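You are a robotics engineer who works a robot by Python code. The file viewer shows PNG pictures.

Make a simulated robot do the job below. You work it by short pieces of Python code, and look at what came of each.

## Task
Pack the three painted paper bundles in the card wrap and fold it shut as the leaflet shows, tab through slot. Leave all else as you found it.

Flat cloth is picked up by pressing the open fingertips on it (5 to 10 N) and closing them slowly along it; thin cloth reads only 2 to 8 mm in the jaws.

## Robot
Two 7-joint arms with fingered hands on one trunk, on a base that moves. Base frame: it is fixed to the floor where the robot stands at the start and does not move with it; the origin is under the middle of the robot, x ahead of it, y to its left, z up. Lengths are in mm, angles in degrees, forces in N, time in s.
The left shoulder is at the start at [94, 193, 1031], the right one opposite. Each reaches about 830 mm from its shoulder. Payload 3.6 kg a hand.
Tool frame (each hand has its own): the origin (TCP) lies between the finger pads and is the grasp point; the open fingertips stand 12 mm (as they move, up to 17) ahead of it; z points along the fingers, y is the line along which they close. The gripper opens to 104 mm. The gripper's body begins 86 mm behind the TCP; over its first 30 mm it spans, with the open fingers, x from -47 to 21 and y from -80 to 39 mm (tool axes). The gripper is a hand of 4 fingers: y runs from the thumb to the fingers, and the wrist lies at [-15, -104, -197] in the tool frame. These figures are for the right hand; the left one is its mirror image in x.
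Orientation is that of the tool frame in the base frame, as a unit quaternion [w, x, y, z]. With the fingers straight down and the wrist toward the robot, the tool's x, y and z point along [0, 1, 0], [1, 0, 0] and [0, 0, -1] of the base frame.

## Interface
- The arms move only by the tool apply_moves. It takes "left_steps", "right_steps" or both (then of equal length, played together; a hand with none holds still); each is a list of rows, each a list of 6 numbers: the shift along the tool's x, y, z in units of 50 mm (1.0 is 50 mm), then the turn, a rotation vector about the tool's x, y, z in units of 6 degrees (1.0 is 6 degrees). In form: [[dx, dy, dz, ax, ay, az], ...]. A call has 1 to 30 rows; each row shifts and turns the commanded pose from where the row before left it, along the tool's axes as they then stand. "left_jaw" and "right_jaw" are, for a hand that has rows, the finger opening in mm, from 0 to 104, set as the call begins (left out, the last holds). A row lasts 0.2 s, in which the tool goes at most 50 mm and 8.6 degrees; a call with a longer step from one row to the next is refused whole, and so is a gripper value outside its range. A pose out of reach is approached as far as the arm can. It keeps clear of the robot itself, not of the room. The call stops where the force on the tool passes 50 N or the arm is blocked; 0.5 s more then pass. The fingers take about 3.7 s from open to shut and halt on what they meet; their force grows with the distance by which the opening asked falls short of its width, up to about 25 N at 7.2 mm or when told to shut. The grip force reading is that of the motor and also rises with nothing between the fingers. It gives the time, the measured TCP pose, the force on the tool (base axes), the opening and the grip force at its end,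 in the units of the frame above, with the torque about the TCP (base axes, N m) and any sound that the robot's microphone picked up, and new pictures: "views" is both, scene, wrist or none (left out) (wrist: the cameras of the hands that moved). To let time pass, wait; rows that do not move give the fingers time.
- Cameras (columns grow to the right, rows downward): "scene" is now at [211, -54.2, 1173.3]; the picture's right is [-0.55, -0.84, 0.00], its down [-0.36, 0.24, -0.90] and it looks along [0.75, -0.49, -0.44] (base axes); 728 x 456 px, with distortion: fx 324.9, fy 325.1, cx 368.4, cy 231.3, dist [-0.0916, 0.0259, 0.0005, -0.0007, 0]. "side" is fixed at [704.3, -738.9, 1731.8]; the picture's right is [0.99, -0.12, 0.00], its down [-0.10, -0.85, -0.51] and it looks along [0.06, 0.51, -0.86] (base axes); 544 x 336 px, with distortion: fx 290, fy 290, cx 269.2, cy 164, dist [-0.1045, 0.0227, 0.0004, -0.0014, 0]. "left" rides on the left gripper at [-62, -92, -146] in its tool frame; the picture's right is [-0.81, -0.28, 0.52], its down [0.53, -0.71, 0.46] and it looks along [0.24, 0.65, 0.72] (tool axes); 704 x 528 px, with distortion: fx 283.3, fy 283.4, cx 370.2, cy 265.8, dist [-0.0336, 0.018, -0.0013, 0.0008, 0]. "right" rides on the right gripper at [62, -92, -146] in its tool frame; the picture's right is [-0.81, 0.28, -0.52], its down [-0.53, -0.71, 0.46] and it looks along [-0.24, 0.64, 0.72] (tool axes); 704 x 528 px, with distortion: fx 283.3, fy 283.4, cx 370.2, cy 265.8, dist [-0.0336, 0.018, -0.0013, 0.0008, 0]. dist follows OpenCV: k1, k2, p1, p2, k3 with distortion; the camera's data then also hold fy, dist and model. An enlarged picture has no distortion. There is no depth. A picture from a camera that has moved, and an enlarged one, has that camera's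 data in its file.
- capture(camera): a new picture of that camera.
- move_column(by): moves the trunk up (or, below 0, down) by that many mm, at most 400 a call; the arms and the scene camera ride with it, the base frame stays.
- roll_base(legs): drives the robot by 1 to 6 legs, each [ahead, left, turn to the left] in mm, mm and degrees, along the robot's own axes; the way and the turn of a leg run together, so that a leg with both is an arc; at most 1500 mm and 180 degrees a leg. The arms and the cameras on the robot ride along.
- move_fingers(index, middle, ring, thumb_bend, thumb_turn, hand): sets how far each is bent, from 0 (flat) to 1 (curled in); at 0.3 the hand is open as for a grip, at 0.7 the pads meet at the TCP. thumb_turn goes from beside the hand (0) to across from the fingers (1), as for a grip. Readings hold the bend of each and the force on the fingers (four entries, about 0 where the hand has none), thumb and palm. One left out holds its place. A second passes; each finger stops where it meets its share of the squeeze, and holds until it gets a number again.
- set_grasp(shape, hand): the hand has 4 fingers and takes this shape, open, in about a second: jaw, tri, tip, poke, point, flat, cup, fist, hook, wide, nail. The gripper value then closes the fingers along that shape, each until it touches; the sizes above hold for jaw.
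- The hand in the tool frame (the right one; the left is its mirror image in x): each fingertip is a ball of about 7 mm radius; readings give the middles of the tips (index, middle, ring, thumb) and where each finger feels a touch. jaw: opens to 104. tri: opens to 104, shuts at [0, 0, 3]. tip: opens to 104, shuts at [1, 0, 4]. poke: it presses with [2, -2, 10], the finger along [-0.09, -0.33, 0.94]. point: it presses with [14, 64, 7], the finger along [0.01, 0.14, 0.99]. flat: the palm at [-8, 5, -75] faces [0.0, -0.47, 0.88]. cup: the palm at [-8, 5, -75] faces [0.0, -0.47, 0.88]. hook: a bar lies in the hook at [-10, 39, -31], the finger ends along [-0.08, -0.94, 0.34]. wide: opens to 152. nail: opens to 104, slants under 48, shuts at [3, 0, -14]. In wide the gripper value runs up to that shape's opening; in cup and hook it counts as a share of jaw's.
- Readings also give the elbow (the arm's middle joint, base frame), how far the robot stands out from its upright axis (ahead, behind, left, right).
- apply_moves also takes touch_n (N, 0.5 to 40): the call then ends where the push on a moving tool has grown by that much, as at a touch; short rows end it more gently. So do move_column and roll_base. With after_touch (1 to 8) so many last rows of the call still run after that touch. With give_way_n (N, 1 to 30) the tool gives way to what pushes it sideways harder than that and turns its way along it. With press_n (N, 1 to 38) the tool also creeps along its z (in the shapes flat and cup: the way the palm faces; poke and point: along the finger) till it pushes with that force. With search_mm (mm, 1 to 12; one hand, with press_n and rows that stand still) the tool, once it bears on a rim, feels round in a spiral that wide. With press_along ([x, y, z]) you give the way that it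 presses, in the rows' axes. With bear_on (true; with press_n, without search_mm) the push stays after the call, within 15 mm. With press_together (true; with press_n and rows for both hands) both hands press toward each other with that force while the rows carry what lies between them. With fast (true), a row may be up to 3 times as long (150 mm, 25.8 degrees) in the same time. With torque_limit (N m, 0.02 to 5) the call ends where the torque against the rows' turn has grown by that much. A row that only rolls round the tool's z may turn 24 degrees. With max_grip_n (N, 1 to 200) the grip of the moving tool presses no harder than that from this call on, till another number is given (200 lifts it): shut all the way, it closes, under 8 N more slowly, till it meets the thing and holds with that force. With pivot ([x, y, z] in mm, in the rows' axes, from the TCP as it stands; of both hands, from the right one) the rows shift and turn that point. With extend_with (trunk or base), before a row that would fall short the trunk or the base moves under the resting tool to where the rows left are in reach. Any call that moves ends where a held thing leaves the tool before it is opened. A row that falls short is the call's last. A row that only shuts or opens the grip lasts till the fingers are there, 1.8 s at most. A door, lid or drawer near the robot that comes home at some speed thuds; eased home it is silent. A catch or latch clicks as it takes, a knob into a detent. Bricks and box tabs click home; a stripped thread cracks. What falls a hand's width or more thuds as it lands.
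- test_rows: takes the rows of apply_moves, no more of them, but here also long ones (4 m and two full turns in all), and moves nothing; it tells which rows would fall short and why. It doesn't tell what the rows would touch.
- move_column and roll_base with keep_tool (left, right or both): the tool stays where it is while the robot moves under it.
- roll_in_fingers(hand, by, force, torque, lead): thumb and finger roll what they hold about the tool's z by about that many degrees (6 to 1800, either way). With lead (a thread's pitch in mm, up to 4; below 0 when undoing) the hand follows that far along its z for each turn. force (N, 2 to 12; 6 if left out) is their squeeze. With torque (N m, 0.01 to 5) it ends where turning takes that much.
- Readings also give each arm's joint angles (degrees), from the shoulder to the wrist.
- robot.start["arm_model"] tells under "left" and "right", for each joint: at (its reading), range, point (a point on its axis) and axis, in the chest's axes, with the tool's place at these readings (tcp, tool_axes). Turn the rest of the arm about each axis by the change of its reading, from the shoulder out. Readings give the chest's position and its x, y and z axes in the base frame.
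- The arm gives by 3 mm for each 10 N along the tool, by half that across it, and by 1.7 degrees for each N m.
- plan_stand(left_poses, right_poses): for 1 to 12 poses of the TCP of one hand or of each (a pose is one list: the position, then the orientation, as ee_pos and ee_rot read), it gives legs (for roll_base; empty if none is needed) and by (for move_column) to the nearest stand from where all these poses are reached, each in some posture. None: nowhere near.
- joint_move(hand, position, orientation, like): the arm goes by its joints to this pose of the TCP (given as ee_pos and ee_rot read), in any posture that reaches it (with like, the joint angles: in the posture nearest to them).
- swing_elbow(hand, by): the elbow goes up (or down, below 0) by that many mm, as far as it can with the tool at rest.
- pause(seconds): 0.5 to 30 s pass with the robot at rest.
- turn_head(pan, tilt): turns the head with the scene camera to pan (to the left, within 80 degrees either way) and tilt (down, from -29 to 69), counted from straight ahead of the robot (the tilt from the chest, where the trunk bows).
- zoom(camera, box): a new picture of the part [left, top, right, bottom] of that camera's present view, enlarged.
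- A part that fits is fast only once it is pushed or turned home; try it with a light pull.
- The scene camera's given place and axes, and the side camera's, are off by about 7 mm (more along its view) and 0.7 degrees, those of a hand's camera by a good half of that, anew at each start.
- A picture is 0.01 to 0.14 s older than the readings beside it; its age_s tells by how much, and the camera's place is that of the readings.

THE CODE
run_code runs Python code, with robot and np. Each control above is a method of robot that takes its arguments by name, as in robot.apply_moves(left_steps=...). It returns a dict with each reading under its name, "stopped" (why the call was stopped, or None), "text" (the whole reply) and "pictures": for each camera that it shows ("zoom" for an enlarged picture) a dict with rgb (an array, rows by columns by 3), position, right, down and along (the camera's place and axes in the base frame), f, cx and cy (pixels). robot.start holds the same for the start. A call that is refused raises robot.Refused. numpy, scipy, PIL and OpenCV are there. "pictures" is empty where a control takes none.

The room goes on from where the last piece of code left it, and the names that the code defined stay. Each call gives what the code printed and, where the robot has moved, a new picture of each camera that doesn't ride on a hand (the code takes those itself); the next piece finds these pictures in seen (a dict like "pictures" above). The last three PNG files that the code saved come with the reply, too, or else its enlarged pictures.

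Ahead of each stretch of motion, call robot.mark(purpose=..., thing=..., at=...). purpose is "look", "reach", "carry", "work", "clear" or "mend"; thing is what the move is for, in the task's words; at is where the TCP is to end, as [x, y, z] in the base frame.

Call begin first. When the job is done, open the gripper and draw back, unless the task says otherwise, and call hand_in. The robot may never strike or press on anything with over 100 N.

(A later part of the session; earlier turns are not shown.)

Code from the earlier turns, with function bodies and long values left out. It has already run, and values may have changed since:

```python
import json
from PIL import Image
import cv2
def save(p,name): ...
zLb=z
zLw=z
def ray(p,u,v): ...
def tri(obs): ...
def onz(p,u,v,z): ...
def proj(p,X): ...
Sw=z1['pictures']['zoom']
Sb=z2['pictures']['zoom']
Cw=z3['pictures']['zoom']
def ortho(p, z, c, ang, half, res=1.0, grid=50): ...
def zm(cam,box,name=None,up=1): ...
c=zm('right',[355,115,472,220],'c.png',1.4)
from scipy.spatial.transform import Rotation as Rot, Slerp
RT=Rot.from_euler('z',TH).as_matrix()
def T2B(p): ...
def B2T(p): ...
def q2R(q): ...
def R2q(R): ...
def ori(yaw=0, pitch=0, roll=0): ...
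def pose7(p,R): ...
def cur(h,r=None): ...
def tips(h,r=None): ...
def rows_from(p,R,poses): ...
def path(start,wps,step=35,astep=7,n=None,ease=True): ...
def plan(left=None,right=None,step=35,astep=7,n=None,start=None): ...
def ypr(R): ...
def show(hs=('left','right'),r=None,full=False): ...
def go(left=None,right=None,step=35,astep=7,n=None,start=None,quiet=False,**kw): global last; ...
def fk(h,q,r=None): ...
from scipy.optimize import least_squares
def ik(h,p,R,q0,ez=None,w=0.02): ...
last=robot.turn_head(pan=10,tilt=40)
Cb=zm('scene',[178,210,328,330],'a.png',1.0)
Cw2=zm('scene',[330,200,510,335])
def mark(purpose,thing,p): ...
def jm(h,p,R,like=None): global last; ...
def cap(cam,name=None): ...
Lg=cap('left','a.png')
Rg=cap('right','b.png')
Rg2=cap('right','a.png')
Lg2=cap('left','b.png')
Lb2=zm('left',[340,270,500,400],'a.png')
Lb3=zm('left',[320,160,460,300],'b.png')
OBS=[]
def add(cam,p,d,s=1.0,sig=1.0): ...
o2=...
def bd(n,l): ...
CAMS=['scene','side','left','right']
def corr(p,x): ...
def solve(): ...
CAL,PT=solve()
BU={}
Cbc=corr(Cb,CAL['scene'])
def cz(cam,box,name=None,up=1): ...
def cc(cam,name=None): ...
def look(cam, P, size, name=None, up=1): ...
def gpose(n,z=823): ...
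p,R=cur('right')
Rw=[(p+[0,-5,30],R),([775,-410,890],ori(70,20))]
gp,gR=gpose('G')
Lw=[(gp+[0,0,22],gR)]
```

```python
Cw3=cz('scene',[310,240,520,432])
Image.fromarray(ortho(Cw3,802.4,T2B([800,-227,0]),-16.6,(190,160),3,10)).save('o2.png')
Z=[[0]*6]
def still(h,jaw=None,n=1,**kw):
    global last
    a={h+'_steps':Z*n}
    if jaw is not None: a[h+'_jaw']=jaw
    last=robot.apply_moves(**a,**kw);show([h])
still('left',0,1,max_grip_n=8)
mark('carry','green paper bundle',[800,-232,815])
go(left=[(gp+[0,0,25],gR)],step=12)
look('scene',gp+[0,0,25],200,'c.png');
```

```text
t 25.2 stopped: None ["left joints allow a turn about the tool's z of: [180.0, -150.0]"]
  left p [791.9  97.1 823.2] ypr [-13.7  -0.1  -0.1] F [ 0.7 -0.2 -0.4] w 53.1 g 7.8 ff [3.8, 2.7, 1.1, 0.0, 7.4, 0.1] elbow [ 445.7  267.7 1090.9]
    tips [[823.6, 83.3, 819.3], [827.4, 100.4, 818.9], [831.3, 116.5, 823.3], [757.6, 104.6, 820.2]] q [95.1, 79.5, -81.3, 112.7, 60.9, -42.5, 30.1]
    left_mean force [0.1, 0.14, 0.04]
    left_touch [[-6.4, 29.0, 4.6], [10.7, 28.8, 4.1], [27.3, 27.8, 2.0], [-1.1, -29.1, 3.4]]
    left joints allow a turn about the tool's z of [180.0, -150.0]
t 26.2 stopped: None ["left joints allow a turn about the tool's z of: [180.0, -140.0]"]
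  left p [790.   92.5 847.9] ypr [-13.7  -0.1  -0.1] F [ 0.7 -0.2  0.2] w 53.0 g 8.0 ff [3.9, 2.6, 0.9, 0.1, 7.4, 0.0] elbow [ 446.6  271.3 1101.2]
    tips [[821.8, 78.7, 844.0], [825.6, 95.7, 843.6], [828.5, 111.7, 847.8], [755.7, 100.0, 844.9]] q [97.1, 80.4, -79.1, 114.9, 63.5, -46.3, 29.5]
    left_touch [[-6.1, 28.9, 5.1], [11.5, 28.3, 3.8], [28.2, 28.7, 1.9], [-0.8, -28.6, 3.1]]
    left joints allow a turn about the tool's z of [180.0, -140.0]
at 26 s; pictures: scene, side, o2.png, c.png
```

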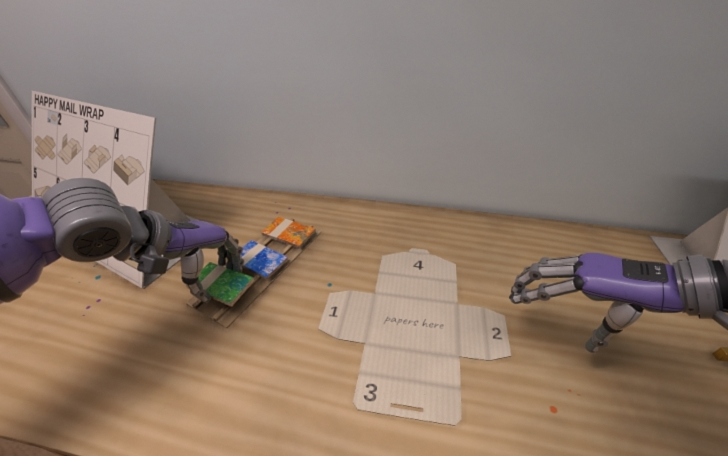

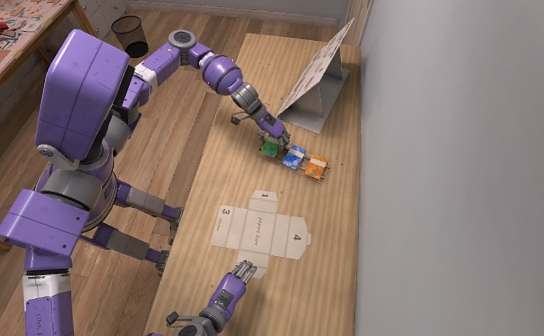

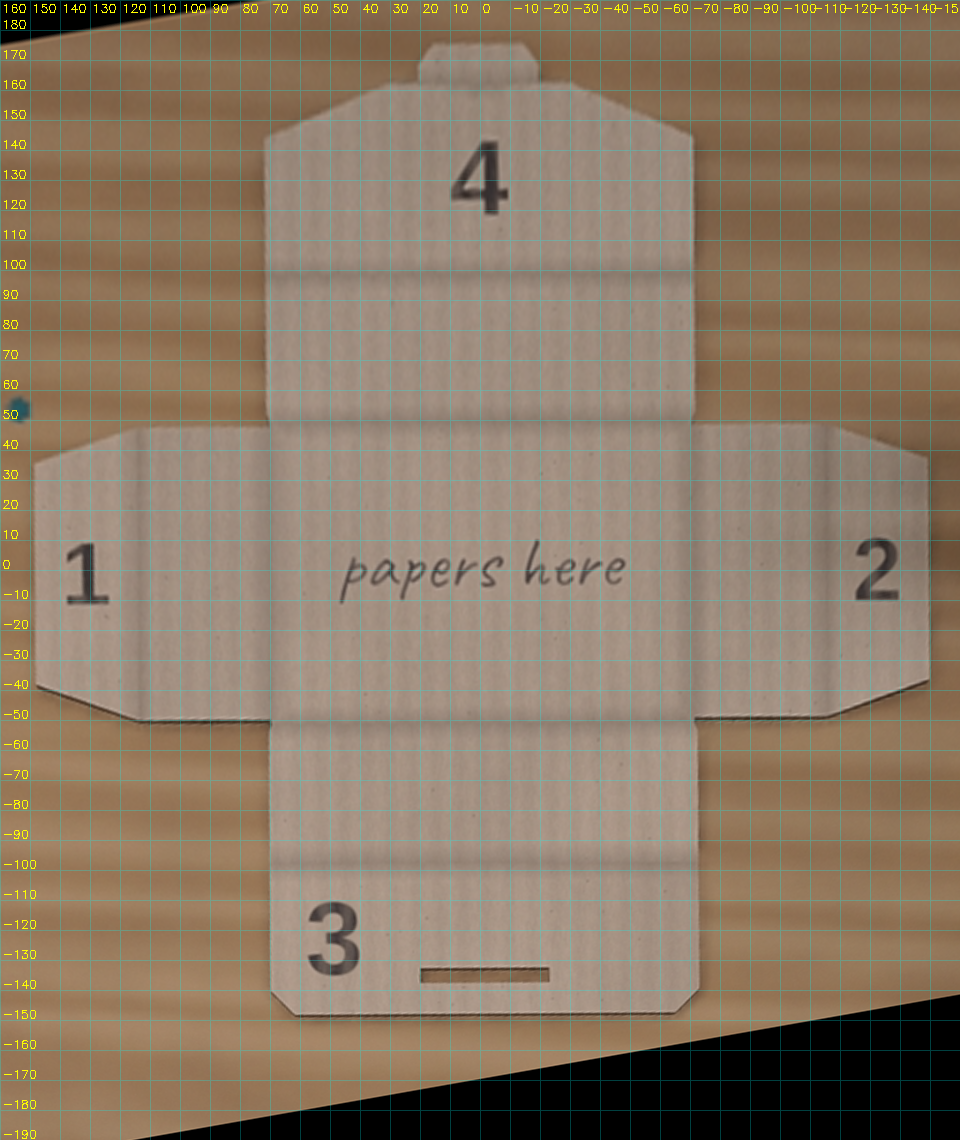

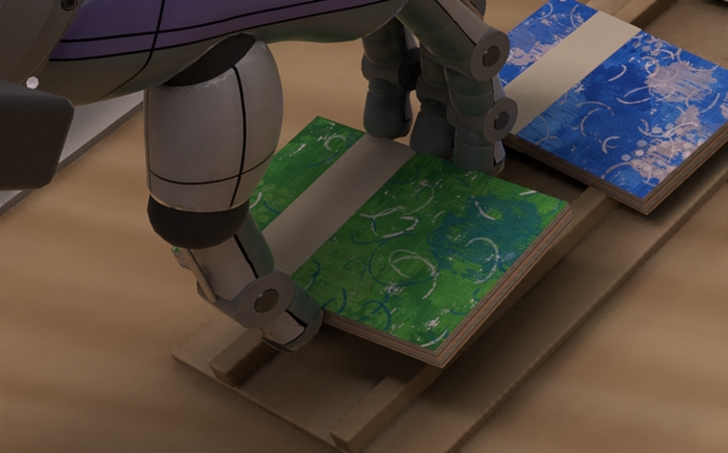

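```python
import time,re
rng=np.random.default_rng(0)
def cmd(hs=('left','right'),N=8):
    D=rng.uniform(-1.5,1.5,(N,3));out={};Y={h:[] for h in hs}
    for d in D:
        t=robot.test_rows(**{h+'_steps':[[float(x) for x in d]+[0,0,0]] for h in hs})['text']
        for h in hs:
            Y[h].append(json.loads(re.search(h+r' fingertips at the last pose[^\[]*(\[\[.*\]\])',t).group(1)))
    for h in hs:
        X=(np.array(last[h+'_fingertips'])[None]+50*D[:,None]).reshape(-1,3);y=np.array(Y[h]).reshape(-1,3)@RT
        Rr,e=Rot.align_vectors(y-y.mean(0),X-X.mean(0));R=Rr.as_matrix()
        out[h]=(y.mean(0)-R@X.mean(0),R)
        if e/np.sqrt(len(X))>0.8: print('cmd fit poor',h,e/np.sqrt(len(X)))
    return out
t0=time.time();cm=cmd();print(time.time()-t0)
for h in cm: print(cm[h][0],ypr(cm[h][1]),cur(h)[0],ypr(cur(h)[1]))
```

```text
0.5265922546386719
[790.3  92.1 847.3] [-13.4  -0.2   0. ] [790.   92.5 847.9] [-13.7  -0.1  -0.1]
[ 774.8 -410.4  887.3] [69.7 19.6  0.4] [ 775.6 -410.2  886.7] [70.  19.8  0.4]
at 26 s; pictures: scene, side
```

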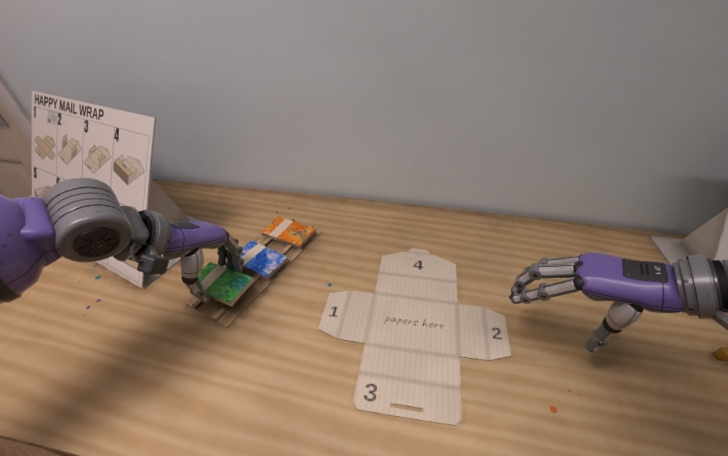

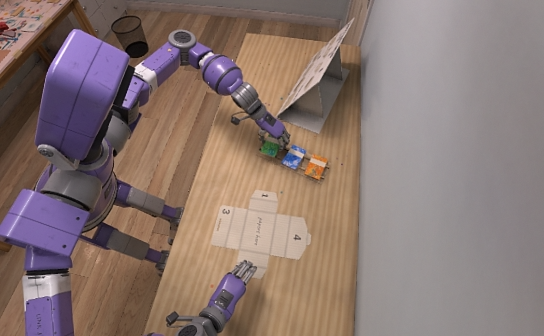

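```python
def go(left=None,right=None,step=35,astep=7,n=None,quiet=False,check=True,**kw):
    global last
    hs=[h for h,w in (('left',left),('right',right)) if w]
    rows=plan(left,right,step,astep,n,cmd(hs))
    if check:
        t=robot.test_rows(**rows)['text']
        if 'every row is in reach' not in t: raise RuntimeError(t)
    last=robot.apply_moves(**rows,**kw)
    if not quiet or last['stopped']: show(hs)
    return last
def show(hs=('left','right'),r=None):
    r=r or last
    print('t',r['time_s'], [l for l in r['text'].split('\n') if not l.startswith(('left_','right_','left joints','right joints','time_s','trunk','robot x','stands','chest','head'))])
    for h in hs:
        p,R=cur(h,r)
        print(' ',h,'p',p,'ypr',ypr(R),'F',B2T(r.get(h+'_mean force',r[h+'_contact_force'])),'w',r[h+'_grip_width'],'g',r[h+'_grasp_force'],'ff',r[h+'_finger forces'],'elbow',B2T(r[h+'_elbow']).round())
        print('    tips',tips(h,r).round(1).tolist(),'q',np.round(r[h+'_joint angles']))
        if r.get(h+'_touch'): print('    touch',[None if t is None else (p+R@np.array(t)).round(1).tolist() for t in r[h+'_touch']])
WC=np.array([800,-227.6,802.4])
pp=np.array([800,-228.8,0]);R0_=ori(0.4)
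go(left=[([792,40,865],ori(-11)),([800,-190,860],ori(0)),(pp+[0,0,826],R0_)],step=40)
a=cz('scene',[20,85,170,290],'a.png',1.8)
go(left=[(pp+[0,0,812],R0_)],step=3,touch_n=1.5)
look('right',WC+[0,0,10],170,'b.png');look('left',WC,200,'c.png');
```

```text
t 28.4 []
  left p [ 798.9 -230.7  825.4] ypr [0.3 0.1 0.1] F [-0.5  0.3 -0.1] w 52.7 g 7.5 ff [3.9, 2.6, 1.0, 0.0, 7.5, 0.0] elbow [ 642.   71. 1012.]
    tips [[833.0, -236.4, 821.5], [832.6, -218.9, 821.3], [831.6, -202.7, 825.5], [763.8, -231.7, 822.4]] q [ 98.  24. -84. 111.  32. -90.  84.]
    touch [[827.8, -236.9, 821.2], [827.1, -219.7, 821.5], [826.2, -202.9, 823.0], [770.3, -231.3, 822.6]]
t 30.1 ["stopped in row 5 (left hand): the force on the tool changed by as much as was asked; the commanded pose now lies on the row's line, as far along as the tool got"]
  left p [ 800.7 -227.3  814.9] ypr [0.2 0.2 0. ] F [-0.3  0.5  0.8] w 52.7 g 7.8 ff [4.9, 2.7, 1.0, 0.0, 7.6, 0.0] elbow [ 642.   69. 1014.]
    tips [[834.8, -233.1, 811.1], [834.5, -215.6, 810.8], [833.5, -199.4, 815.0], [765.6, -228.2, 811.8]] q [ 98.  25. -86. 110.  32. -88.  85.]
    touch [[830.3, -234.7, 808.7], [828.9, -217.0, 810.9], [828.8, -199.9, 812.9], [772.4, -227.2, 812.5]]
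at 30 s; pictures: scene, side, a.png, b.png, c.png
```

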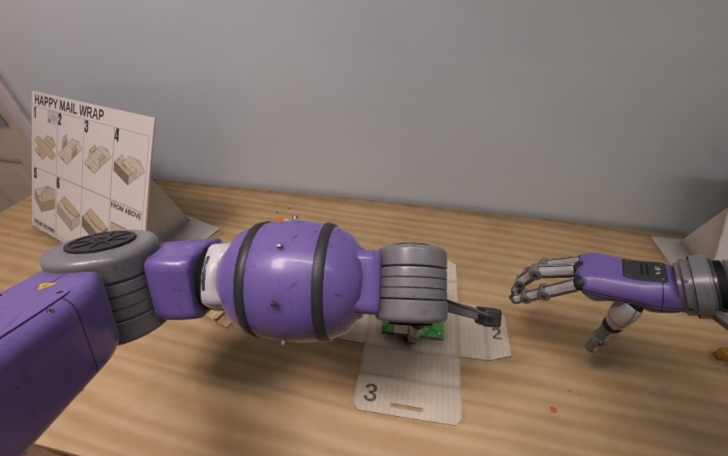

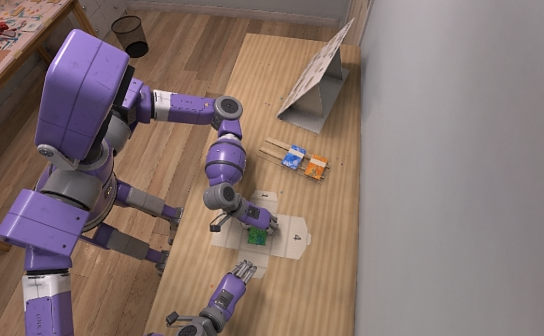

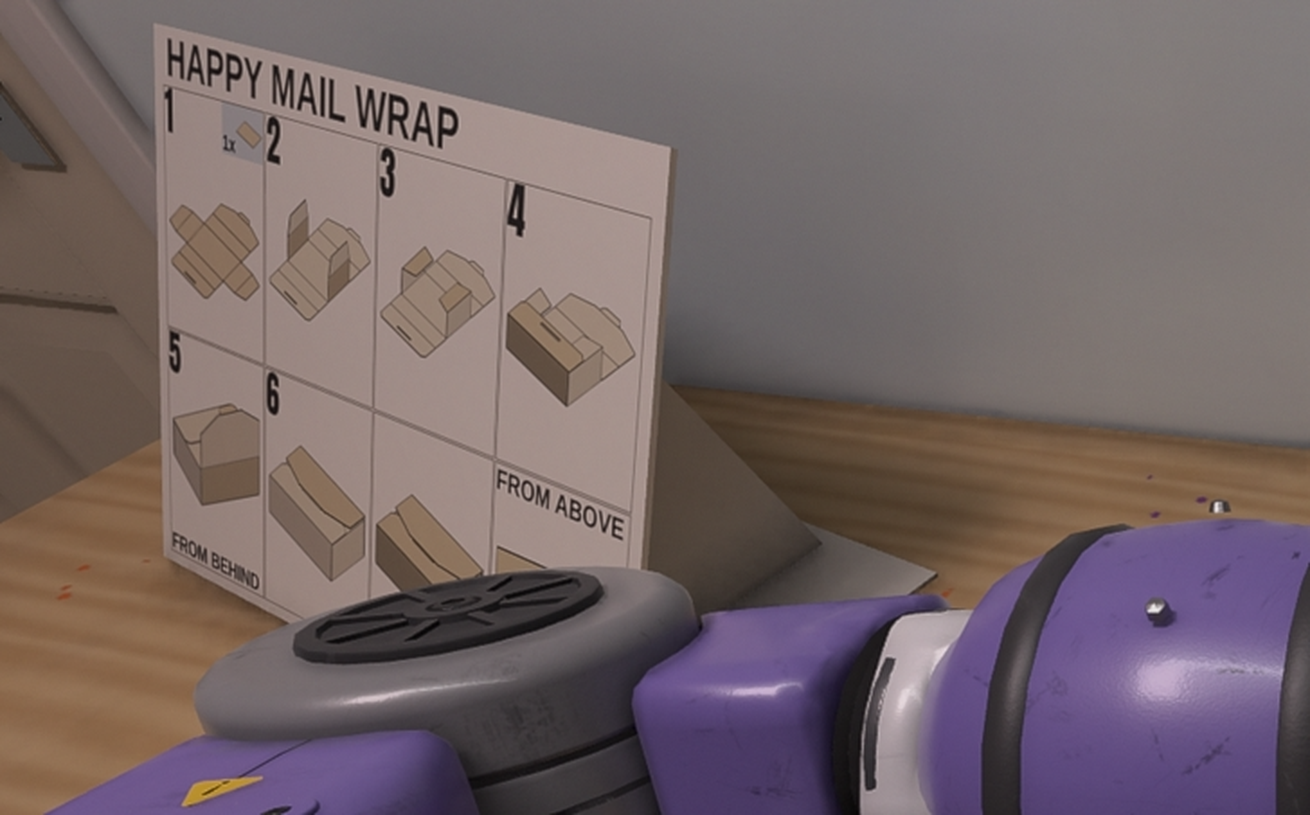

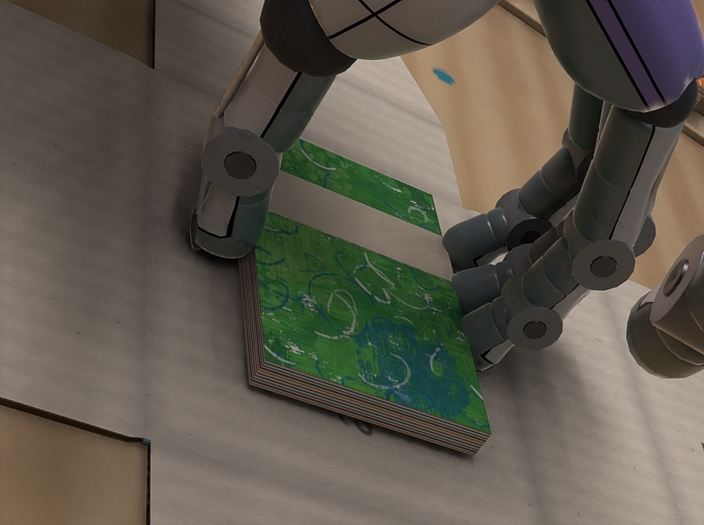

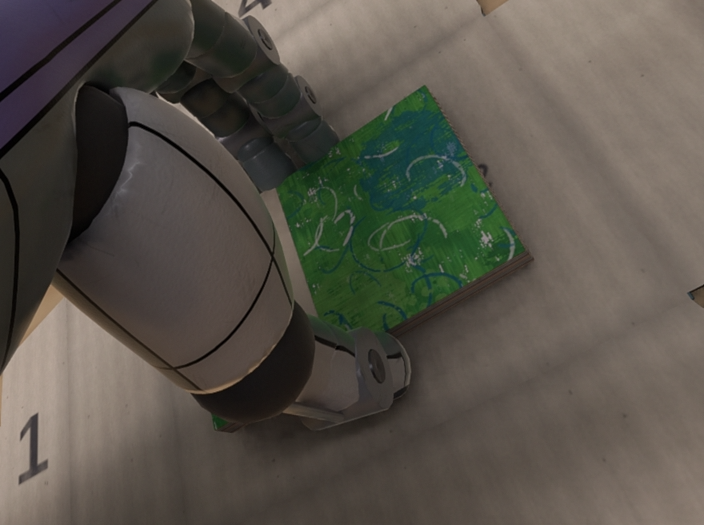

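```python
lf1=cz('scene',[26,115,148,191]);lf2=cz('scene',[26,168,148,244])
# rectify leaflet
src=np.array([[164,86],[651,218],[628,511],[167,329]],np.float32)/1.8
dirs=[ray(a,*s) for s in src]
ims=[]
for p in (lf1,lf2):
    uv=proj(p,np.array([o+d*700 for o,d in dirs])).astype(np.float32)
    Hm=cv2.getPerspectiveTransform(uv,np.array([[0,0],[1500,0],[1500,480],[0,480]],np.float32))
    ims.append(cv2.warpPerspective(p['rgb'],Hm,(1500,960),flags=cv2.INTER_CUBIC))
Image.fromarray(np.vstack([ims[0][:480],ims[1][480:]])).save('a.png')
mark('clear','green paper bundle',pp+[0,0,850])
go(left=[(pp+[0,0,815.5],R0_)],n=3,left_jaw=74,quiet=True)
gp,gR=gpose('B',823.5);gp=gp+2*gR[:,0]
mark('reach','blue paper bundle',gp)
go(left=[(pp+[0,0,850],R0_),([830,-120,875],ori(-8)),(gp+[-2,-8,50],gR),(gp+[0,0,20],gR)],step=35,quiet=True)
go(left=[(gp,gR)],step=5,touch_n=3)
look('left',gp,200,'b.png');look('scene',WC,330,'c.png');
```

```text
t 35.7 []
  left p [877.   67.9 823.9] ypr [-19.7  -0.2  -0.2] F [-0.4 -0.5  0.1] w 74.5 g 0.0 ff [0.0, 0.0, 0.0, 0.0, 0.1, 0.1] elbow [ 523.  232. 1067.]
    tips [[916.5, 47.2, 819.6], [922.6, 63.4, 819.5], [927.7, 78.9, 823.3], [834.3, 83.2, 820.8]] q [ 99.  64. -79.  93.  71. -46.  14.]
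at 36 s; pictures: scene, side, a.png, b.png, c.png
```

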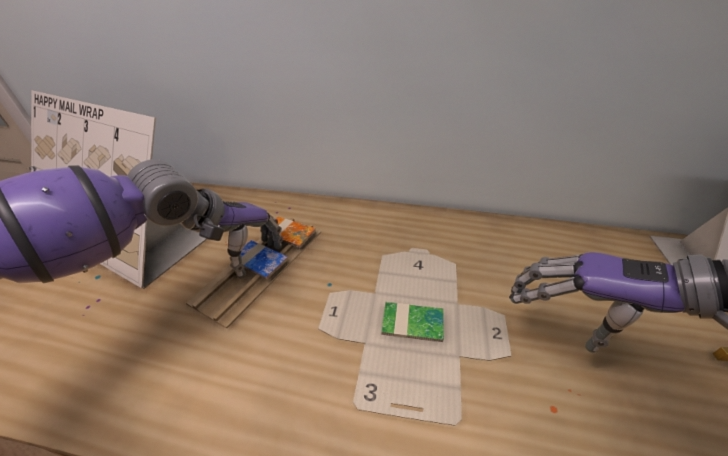

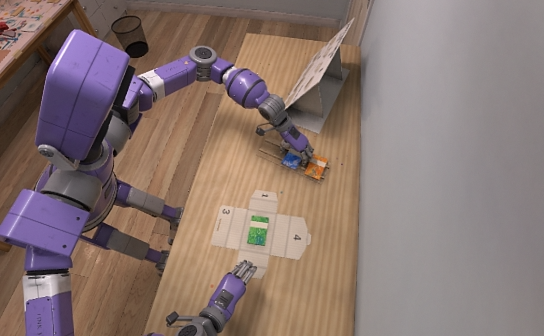

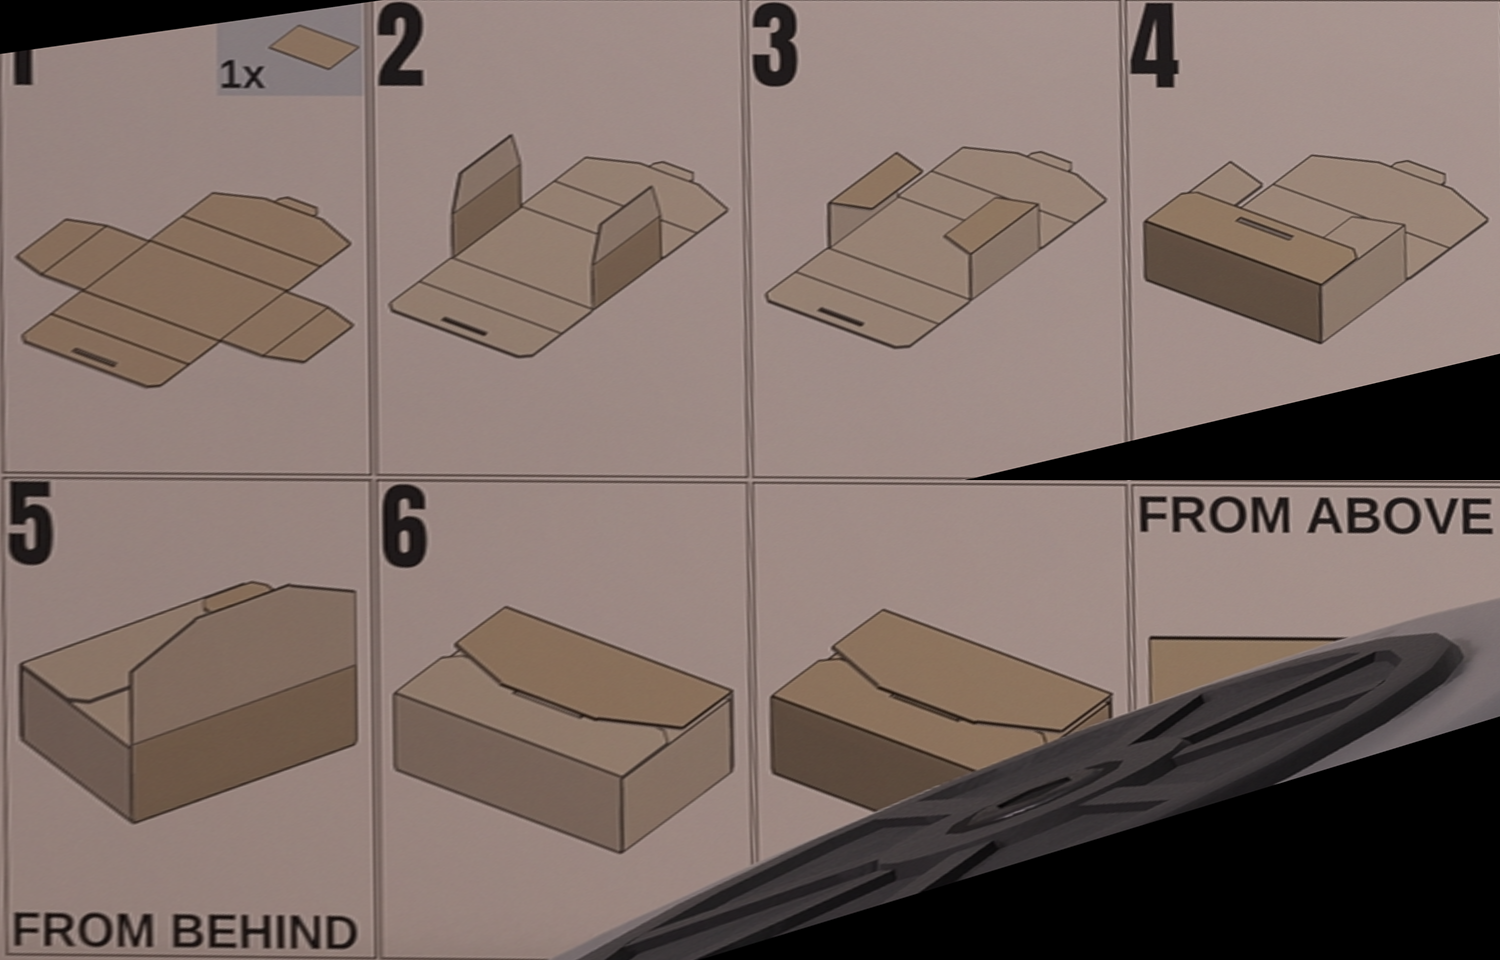

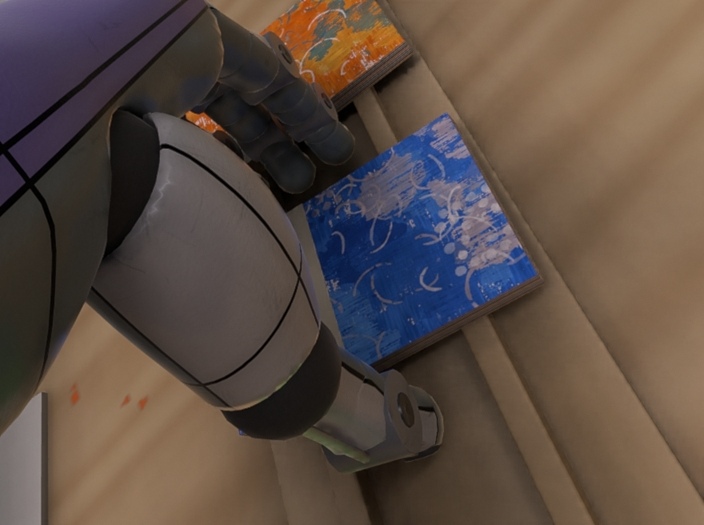

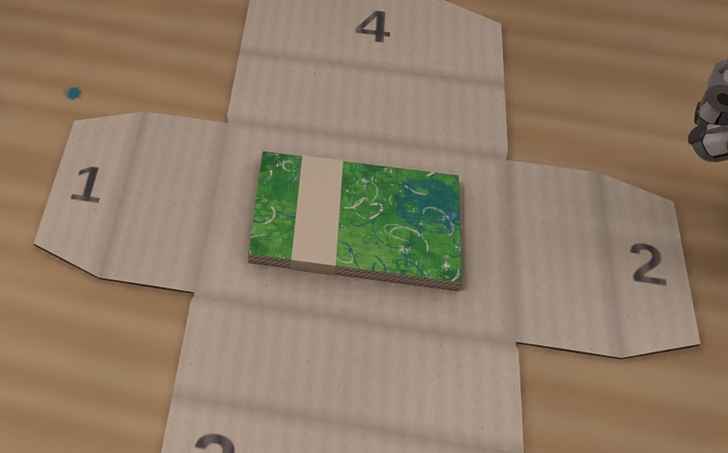

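```python
def carry(n,name,zt):
    still('left',0,1,max_grip_n=8)
    assert 48<last['left_grip_width']<58
    p,R=cur('left');off=(BU[n][0]-p)@R[:,0]
    pp=np.array([800.3,-226.8-off,0])
    mark('carry',name,pp+[0,0,zt])
    go(left=[(p+[0,0,28],R),(p+[-15,-70,48],ori(-12)),([806,-190,zt+45],ori(0)),(pp+[0,0,zt+10],R0_)],step=32,quiet=True)
    go(left=[(pp+[0,0,zt-3],R0_)],step=3,touch_n=1.2)
    return pp
pp=carry('B','blue paper bundle',820)
look('right',WC+[0,0,10],170,'b.png');look('left',WC,200,'c.png');
```

```text
t 37.4 []
  left p [877.2  67.8 824.2] ypr [-19.7  -0.3   0. ] F [-0.1  0.1 -0. ] w 51.8 g 8.3 ff [4.5, 2.2, 1.4, 0.0, 8.0, 0.0] elbow [ 523.  232. 1067.]
    tips [[904.3, 52.0, 820.0], [910.6, 66.6, 820.2], [915.6, 82.6, 824.6], [842.4, 81.0, 821.9]] q [ 99.  64. -79.  93.  71. -46.  14.]
    touch [[900.5, 53.4, 820.7], [905.5, 69.4, 820.3], [910.9, 84.8, 821.2], [846.8, 77.9, 820.2]]
t 41.9 ["stopped in row 5 (left hand): the force on the tool changed by as much as was asked; the commanded pose now lies on the row's line, as far along as the tool got"]
  left p [ 801.  -229.2  822. ] ypr [ 0.  -0.2  0.1] F [0.8 0.4 0.1] w 52.3 g 7.8 ff [4.4, 2.5, 1.6, 0.1, 7.9, 0.1] elbow [ 643.   71. 1017.]
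    tips [[831.9, -235.0, 817.8], [833.3, -219.1, 818.6], [831.4, -201.2, 822.5], [763.8, -228.5, 819.6]] q [ 99.  24. -85. 111.  32. -89.  84.]
    touch [[827.4, -235.2, 818.2], [826.8, -219.0, 817.2], [826.8, -200.9, 818.6], [769.4, -229.1, 818.9]]
at 42 s; pictures: scene, side, b.png, c.png
```

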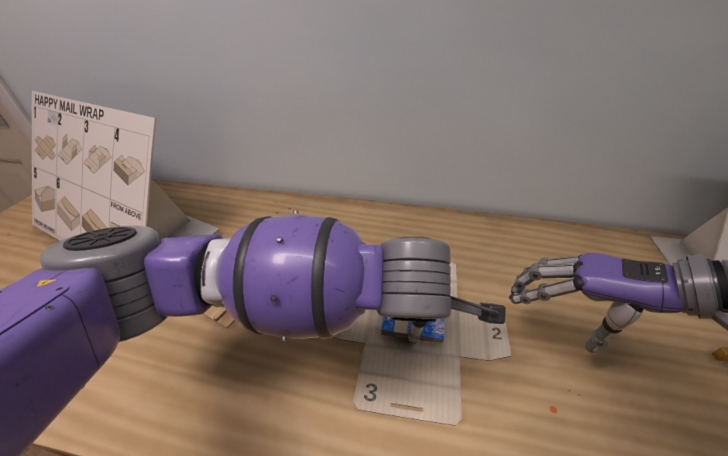

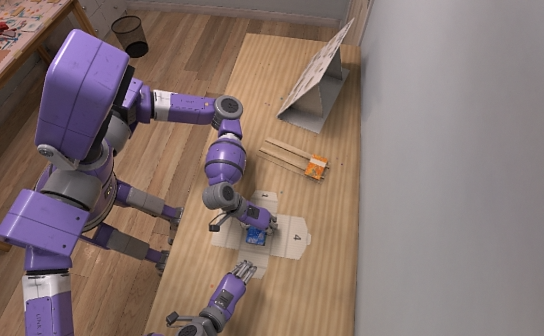

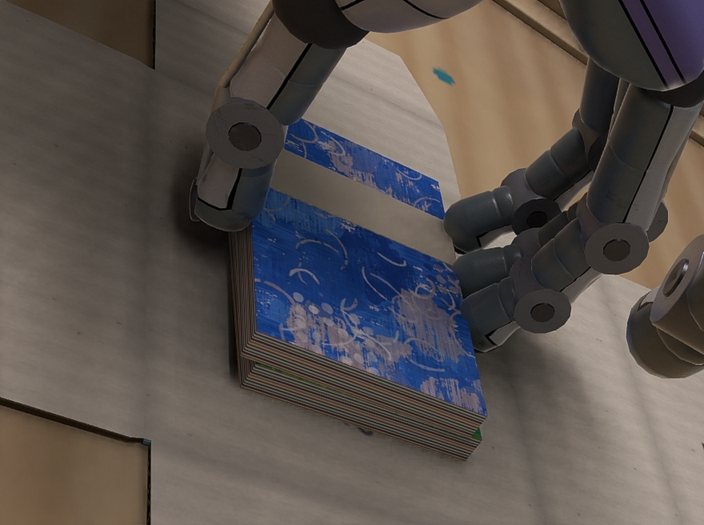

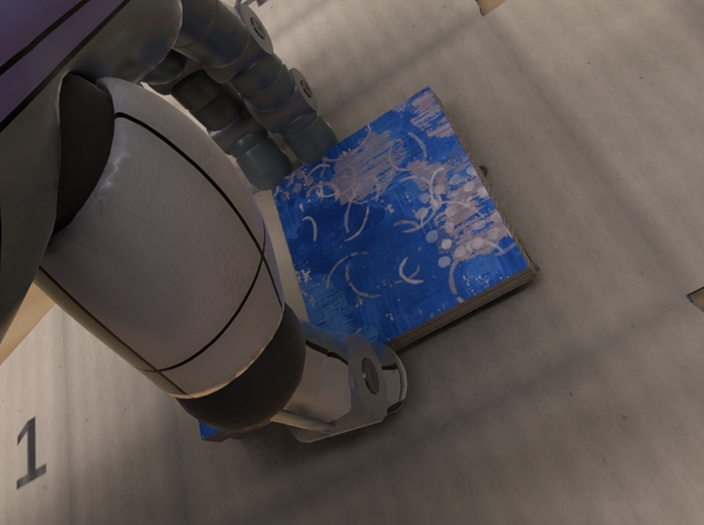

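```python
mark('clear','blue paper bundle',pp+[0,0,855])
go(left=[(pp+[0,0,822.5],R0_)],n=3,left_jaw=74,quiet=True)
gp,gR=gpose('O',823.5);gp=gp+2*gR[:,0]
mark('reach','orange paper bundle',gp)
go(left=[(pp+[0,0,855],R0_),([850,-130,878],ori(-6)),(gp+[-5,-8,48],gR),(gp+[0,0,18],gR)],step=35,quiet=True)
go(left=[(gp,gR)],step=5,touch_n=3)
look('left',gp,200,'a.png')
assert not last['stopped'] and np.linalg.norm(cur('left')[0]-gp)<4
pp=carry('O','orange paper bundle',828.5)
look('right',WC+[0,0,10],170,'b.png');look('left',WC,200,'c.png');
```

```text
t 47.4 []
  left p [963.3  38.4 823.7] ypr [-13.7   0.1   0.1] F [-0.6  0.6 -0.4] w 75.2 g 0.1 ff [0.0, 0.0, 0.0, 0.1, 0.1, 0.1] elbow [ 595.  174. 1051.]
    tips [[1004.4, 22.0, 819.4], [1008.8, 39.0, 820.3], [1012.6, 54.2, 823.8], [919.9, 48.0, 821.1]] q [101.  46. -76.  72.  68. -49.  15.]
t 49.1 []
  left p [963.3  38.7 824.2] ypr [-13.7   0.1   0.1] F [-0.1  0.3  0.2] w 52.3 g 8.0 ff [4.1, 2.6, 1.7, 0.0, 8.0, 0.0] elbow [ 595.  174. 1051.]
    tips [[992.8, 25.0, 820.2], [997.1, 41.7, 819.8], [999.1, 58.2, 823.5], [927.3, 46.5, 821.6]] q [101.  46. -76.  72.  68. -49.  15.]
    touch [[988.0, 26.8, 819.9], [990.8, 42.6, 820.3], [994.8, 58.7, 819.8], [933.0, 46.4, 820.4]]
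t 53.3 ["stopped in row 4 (left hand): the force on the tool changed by as much as was asked; the commanded pose now lies on the row's line, as far along as the tool got"]
  left p [ 800.5 -232.6  836.7] ypr [ 0.3  0.3 -0.1] F [-0.2  0.3  3.9] w 47.1 g 8.4 ff [5.1, 4.7, 0.1, 0.1, 5.8, 0.1] elbow [ 649.   65. 1021.]
    tips [[828.0, -239.4, 833.2], [830.4, -221.7, 832.8], [825.4, -205.2, 837.3], [766.5, -232.6, 833.2]] q [100.  24. -84. 112.  34. -91.  85.]
    touch [[830.1, -241.0, 826.1], [829.8, -221.9, 825.7], None, [772.5, -231.6, 832.2]]
at 53 s; pictures: scene, side, a.png, b.png, c.png
```

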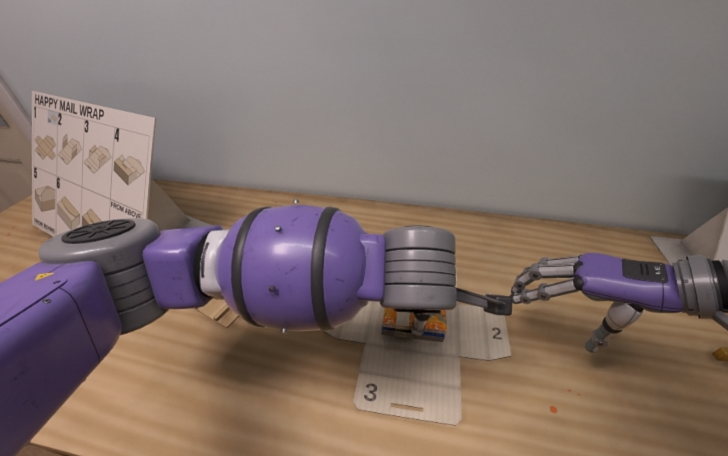

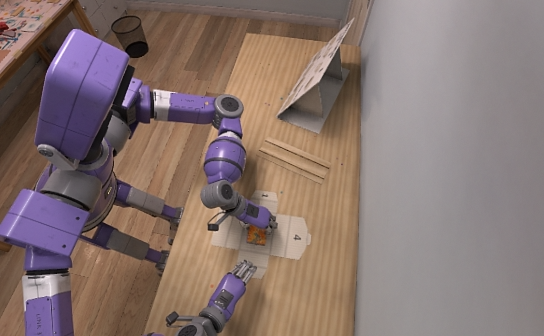

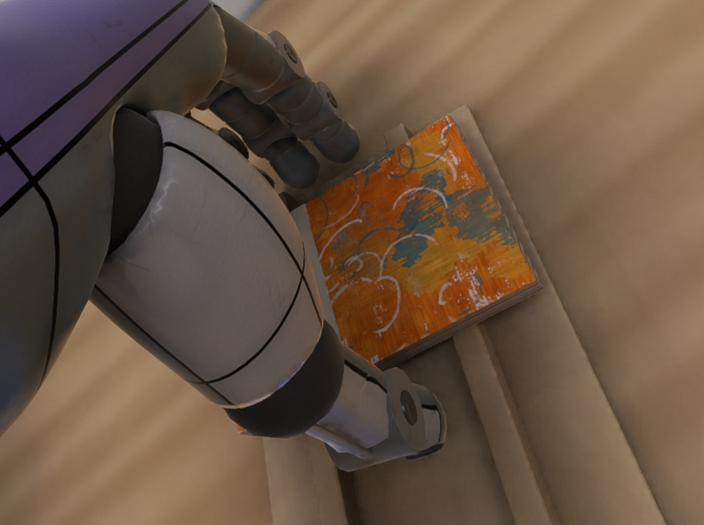

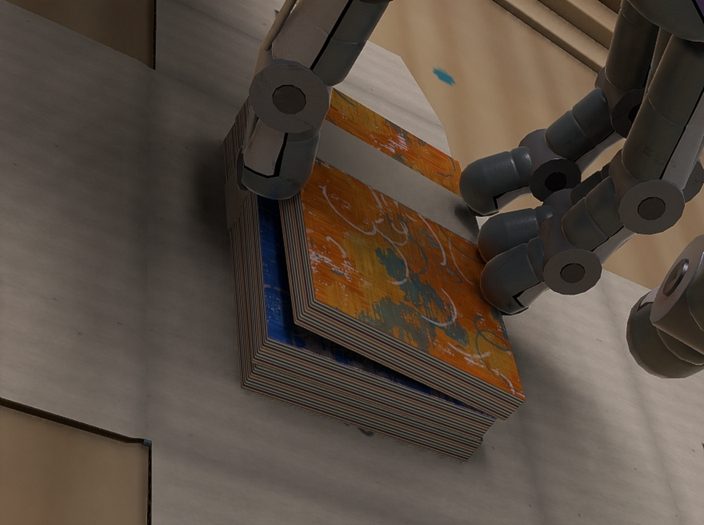

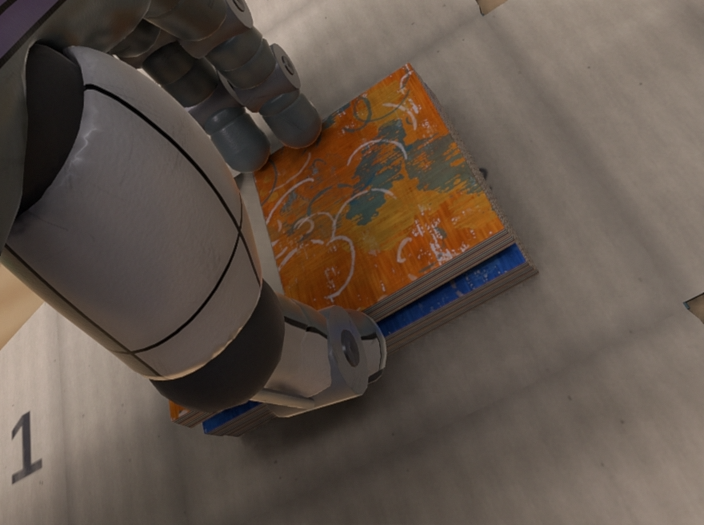

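```python
def about(p,R,c,axis,deg):
    Q=Rot.from_rotvec(np.array(axis,float)/np.linalg.norm(axis)*np.radians(deg)).as_matrix()
    return np.array(c)+Q@(np.array(p)-c),Q@R
p,R=cur('left')
p2,R2=about(p,R,[830,-230,826],[0,-1,0],6)
go(left=[(p2+[-1,0,0.3],R2)],n=3)
mark('clear','orange paper bundle',p2+[0,0,25])
go(left=[(p2+[-1,0,2],R2)],n=4,left_jaw=70)
look('right',WC+[0,0,10],170,'b.png');look('left',WC,200,'c.png');
```

```text
cmd fit poor left 0.8274007219509464
t 54.3 []
  left p [ 796.8 -232.8  833.3] ypr [ 0.3  6.2 -0.1] F [-0.1 -0.6 -0.1] w 46.0 g 8.1 ff [4.7, 4.1, 0.0, 0.0, 7.1, 0.0] elbow [ 642.   68. 1016.]
    tips [[826.4, -238.1, 832.5], [828.0, -221.2, 832.0], [820.9, -205.1, 835.8], [764.2, -232.7, 826.4]] q [ 99.  24. -87. 115.  26. -92.  88.]
    touch [[826.8, -241.7, 823.9], [827.5, -222.2, 824.7], None, [769.5, -232.9, 825.8]]
t 55.5 []
  left p [ 798.2 -232.2  836.1] ypr [ 0.3  6.2 -0.1] F [-0.2  0.4  0.9] w 69.4 g 0.1 ff [0.0, 0.0, 0.0, 0.0, 0.0, 0.1] elbow [ 642.   68. 1016.]
    tips [[839.0, -237.7, 836.4], [839.9, -221.4, 836.5], [839.7, -204.7, 840.3], [755.6, -232.8, 828.6]] q [ 99.  24. -87. 115.  26. -92.  88.]
at 55 s; pictures: scene, side, b.png, c.png
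```

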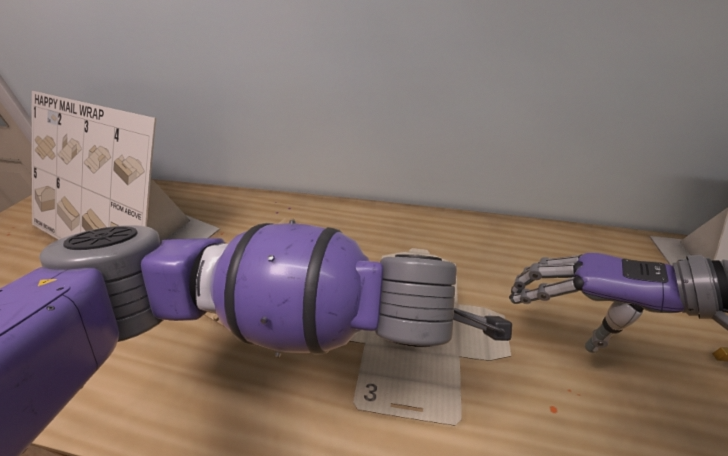

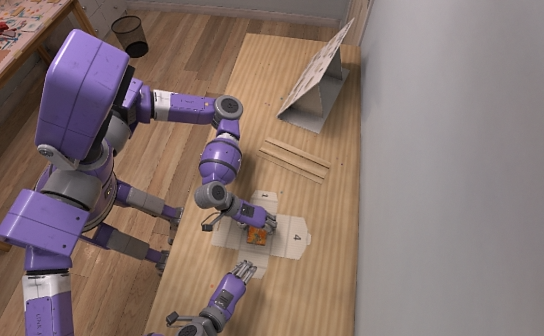

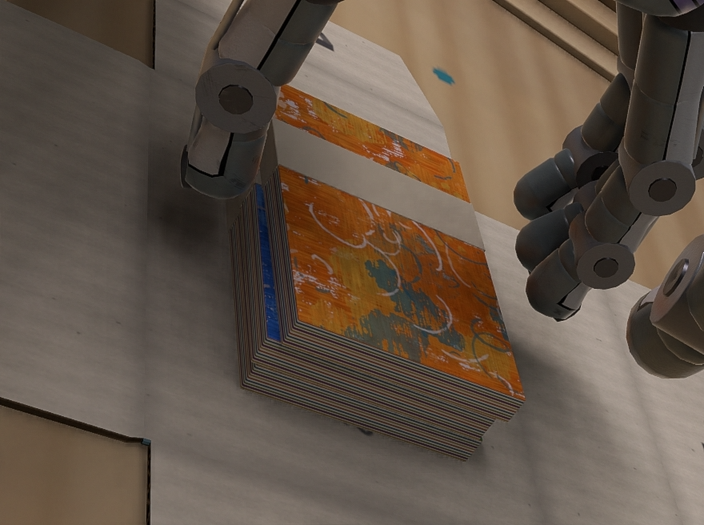

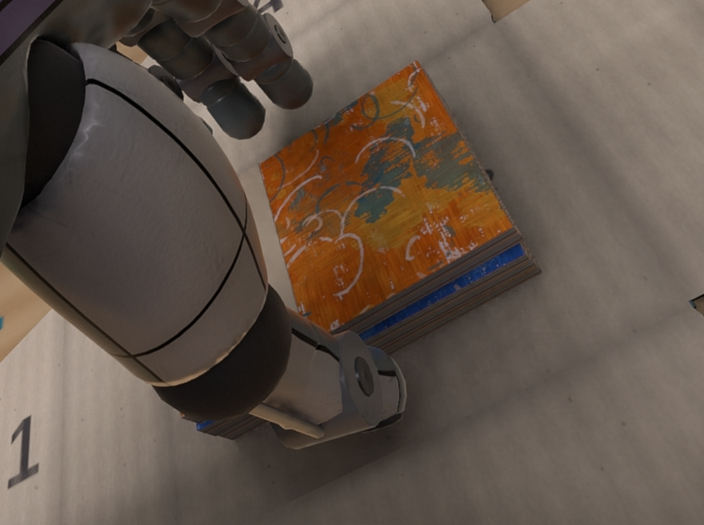

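```python
p,R=cur('left')
mark('reach','flap 1 of the card wrap',[800,-92,830])
go(left=[(p+[0,3,25],R),([802,-170,875],ori(-30,10))],quiet=True)
last=robot.set_grasp(shape='nail',hand='left');show(['left'])
go(left=[([803,-92,835],ori(-85,15))],right=[([780,-345,880],ori(75,8)),([780,-314,850],ori(78,3))],left_jaw=44,right_jaw=104)
print(last['left_fingertips'],last['left_bend'])
look('scene',[803,-92,845],140,'a.png',1.5);look('right',[803,-92,835],140,'b.png');look('left',[803,-92,825],130,'c.png');
```

```text
t 58.1 []
  left p [ 802.  -169.7  874.4] ypr [-30.   10.2   0.1] F [-0.4  1.2 -0.6] w 96.8 g 0.1 ff [0.0, 0.0, 0.1, 0.1, 0.0, 0.0] elbow [ 587.  181. 1062.]
    tips [[851.7, -198.2, 881.5], [796.5, -155.3, 919.3], [799.8, -139.8, 922.8], [752.6, -141.4, 862.0]] q [104.  49. -85. 124.  39. -58.  56.]
cmd fit poor left 1.449641154033294
t 60.4 []
  left p [804.2 -91.7 832.5] ypr [-85.   15.1   0.3] F [ 0.8  0.2 -0.3] w 44.1 g 0.1 ff [0.1, 0.0, 0.1, 0.0, 0.0, 0.0] elbow [ 560.  203. 1056.]
    tips [[805.6, -115.6, 854.4], [812.1, -74.0, 876.1], [826.8, -68.4, 883.1], [800.1, -59.4, 839.2]] q [100.  55. -84.  90. 128. -51. -72.]
  right p [ 780.5 -314.2  849.1] ypr [78.4  3.  -0.1] F [-0.7 -0.6  0.2] w 99.2 g 0.1 ff [0.0, 0.0, 0.0, 0.0, 0.0, 0.1] elbow [ 572. -636. 1023.]
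    tips [[785.8, -256.0, 849.0], [802.7, -258.6, 848.0], [819.5, -262.3, 852.2], [769.3, -372.6, 843.4]] q [ 91.  49. -66. 105.  91. -60. -32.]
[[-0.6, 28.8, -14.9], [9.6, -5.0, -46.5], [24.8, -7.3, -54.3], [-1.2, -29.6, -14.9]] [0.62, 0.93, 0.95, 0.4, 1.0]
at 60 s; pictures: scene, side, a.png, b.png, c.png
```

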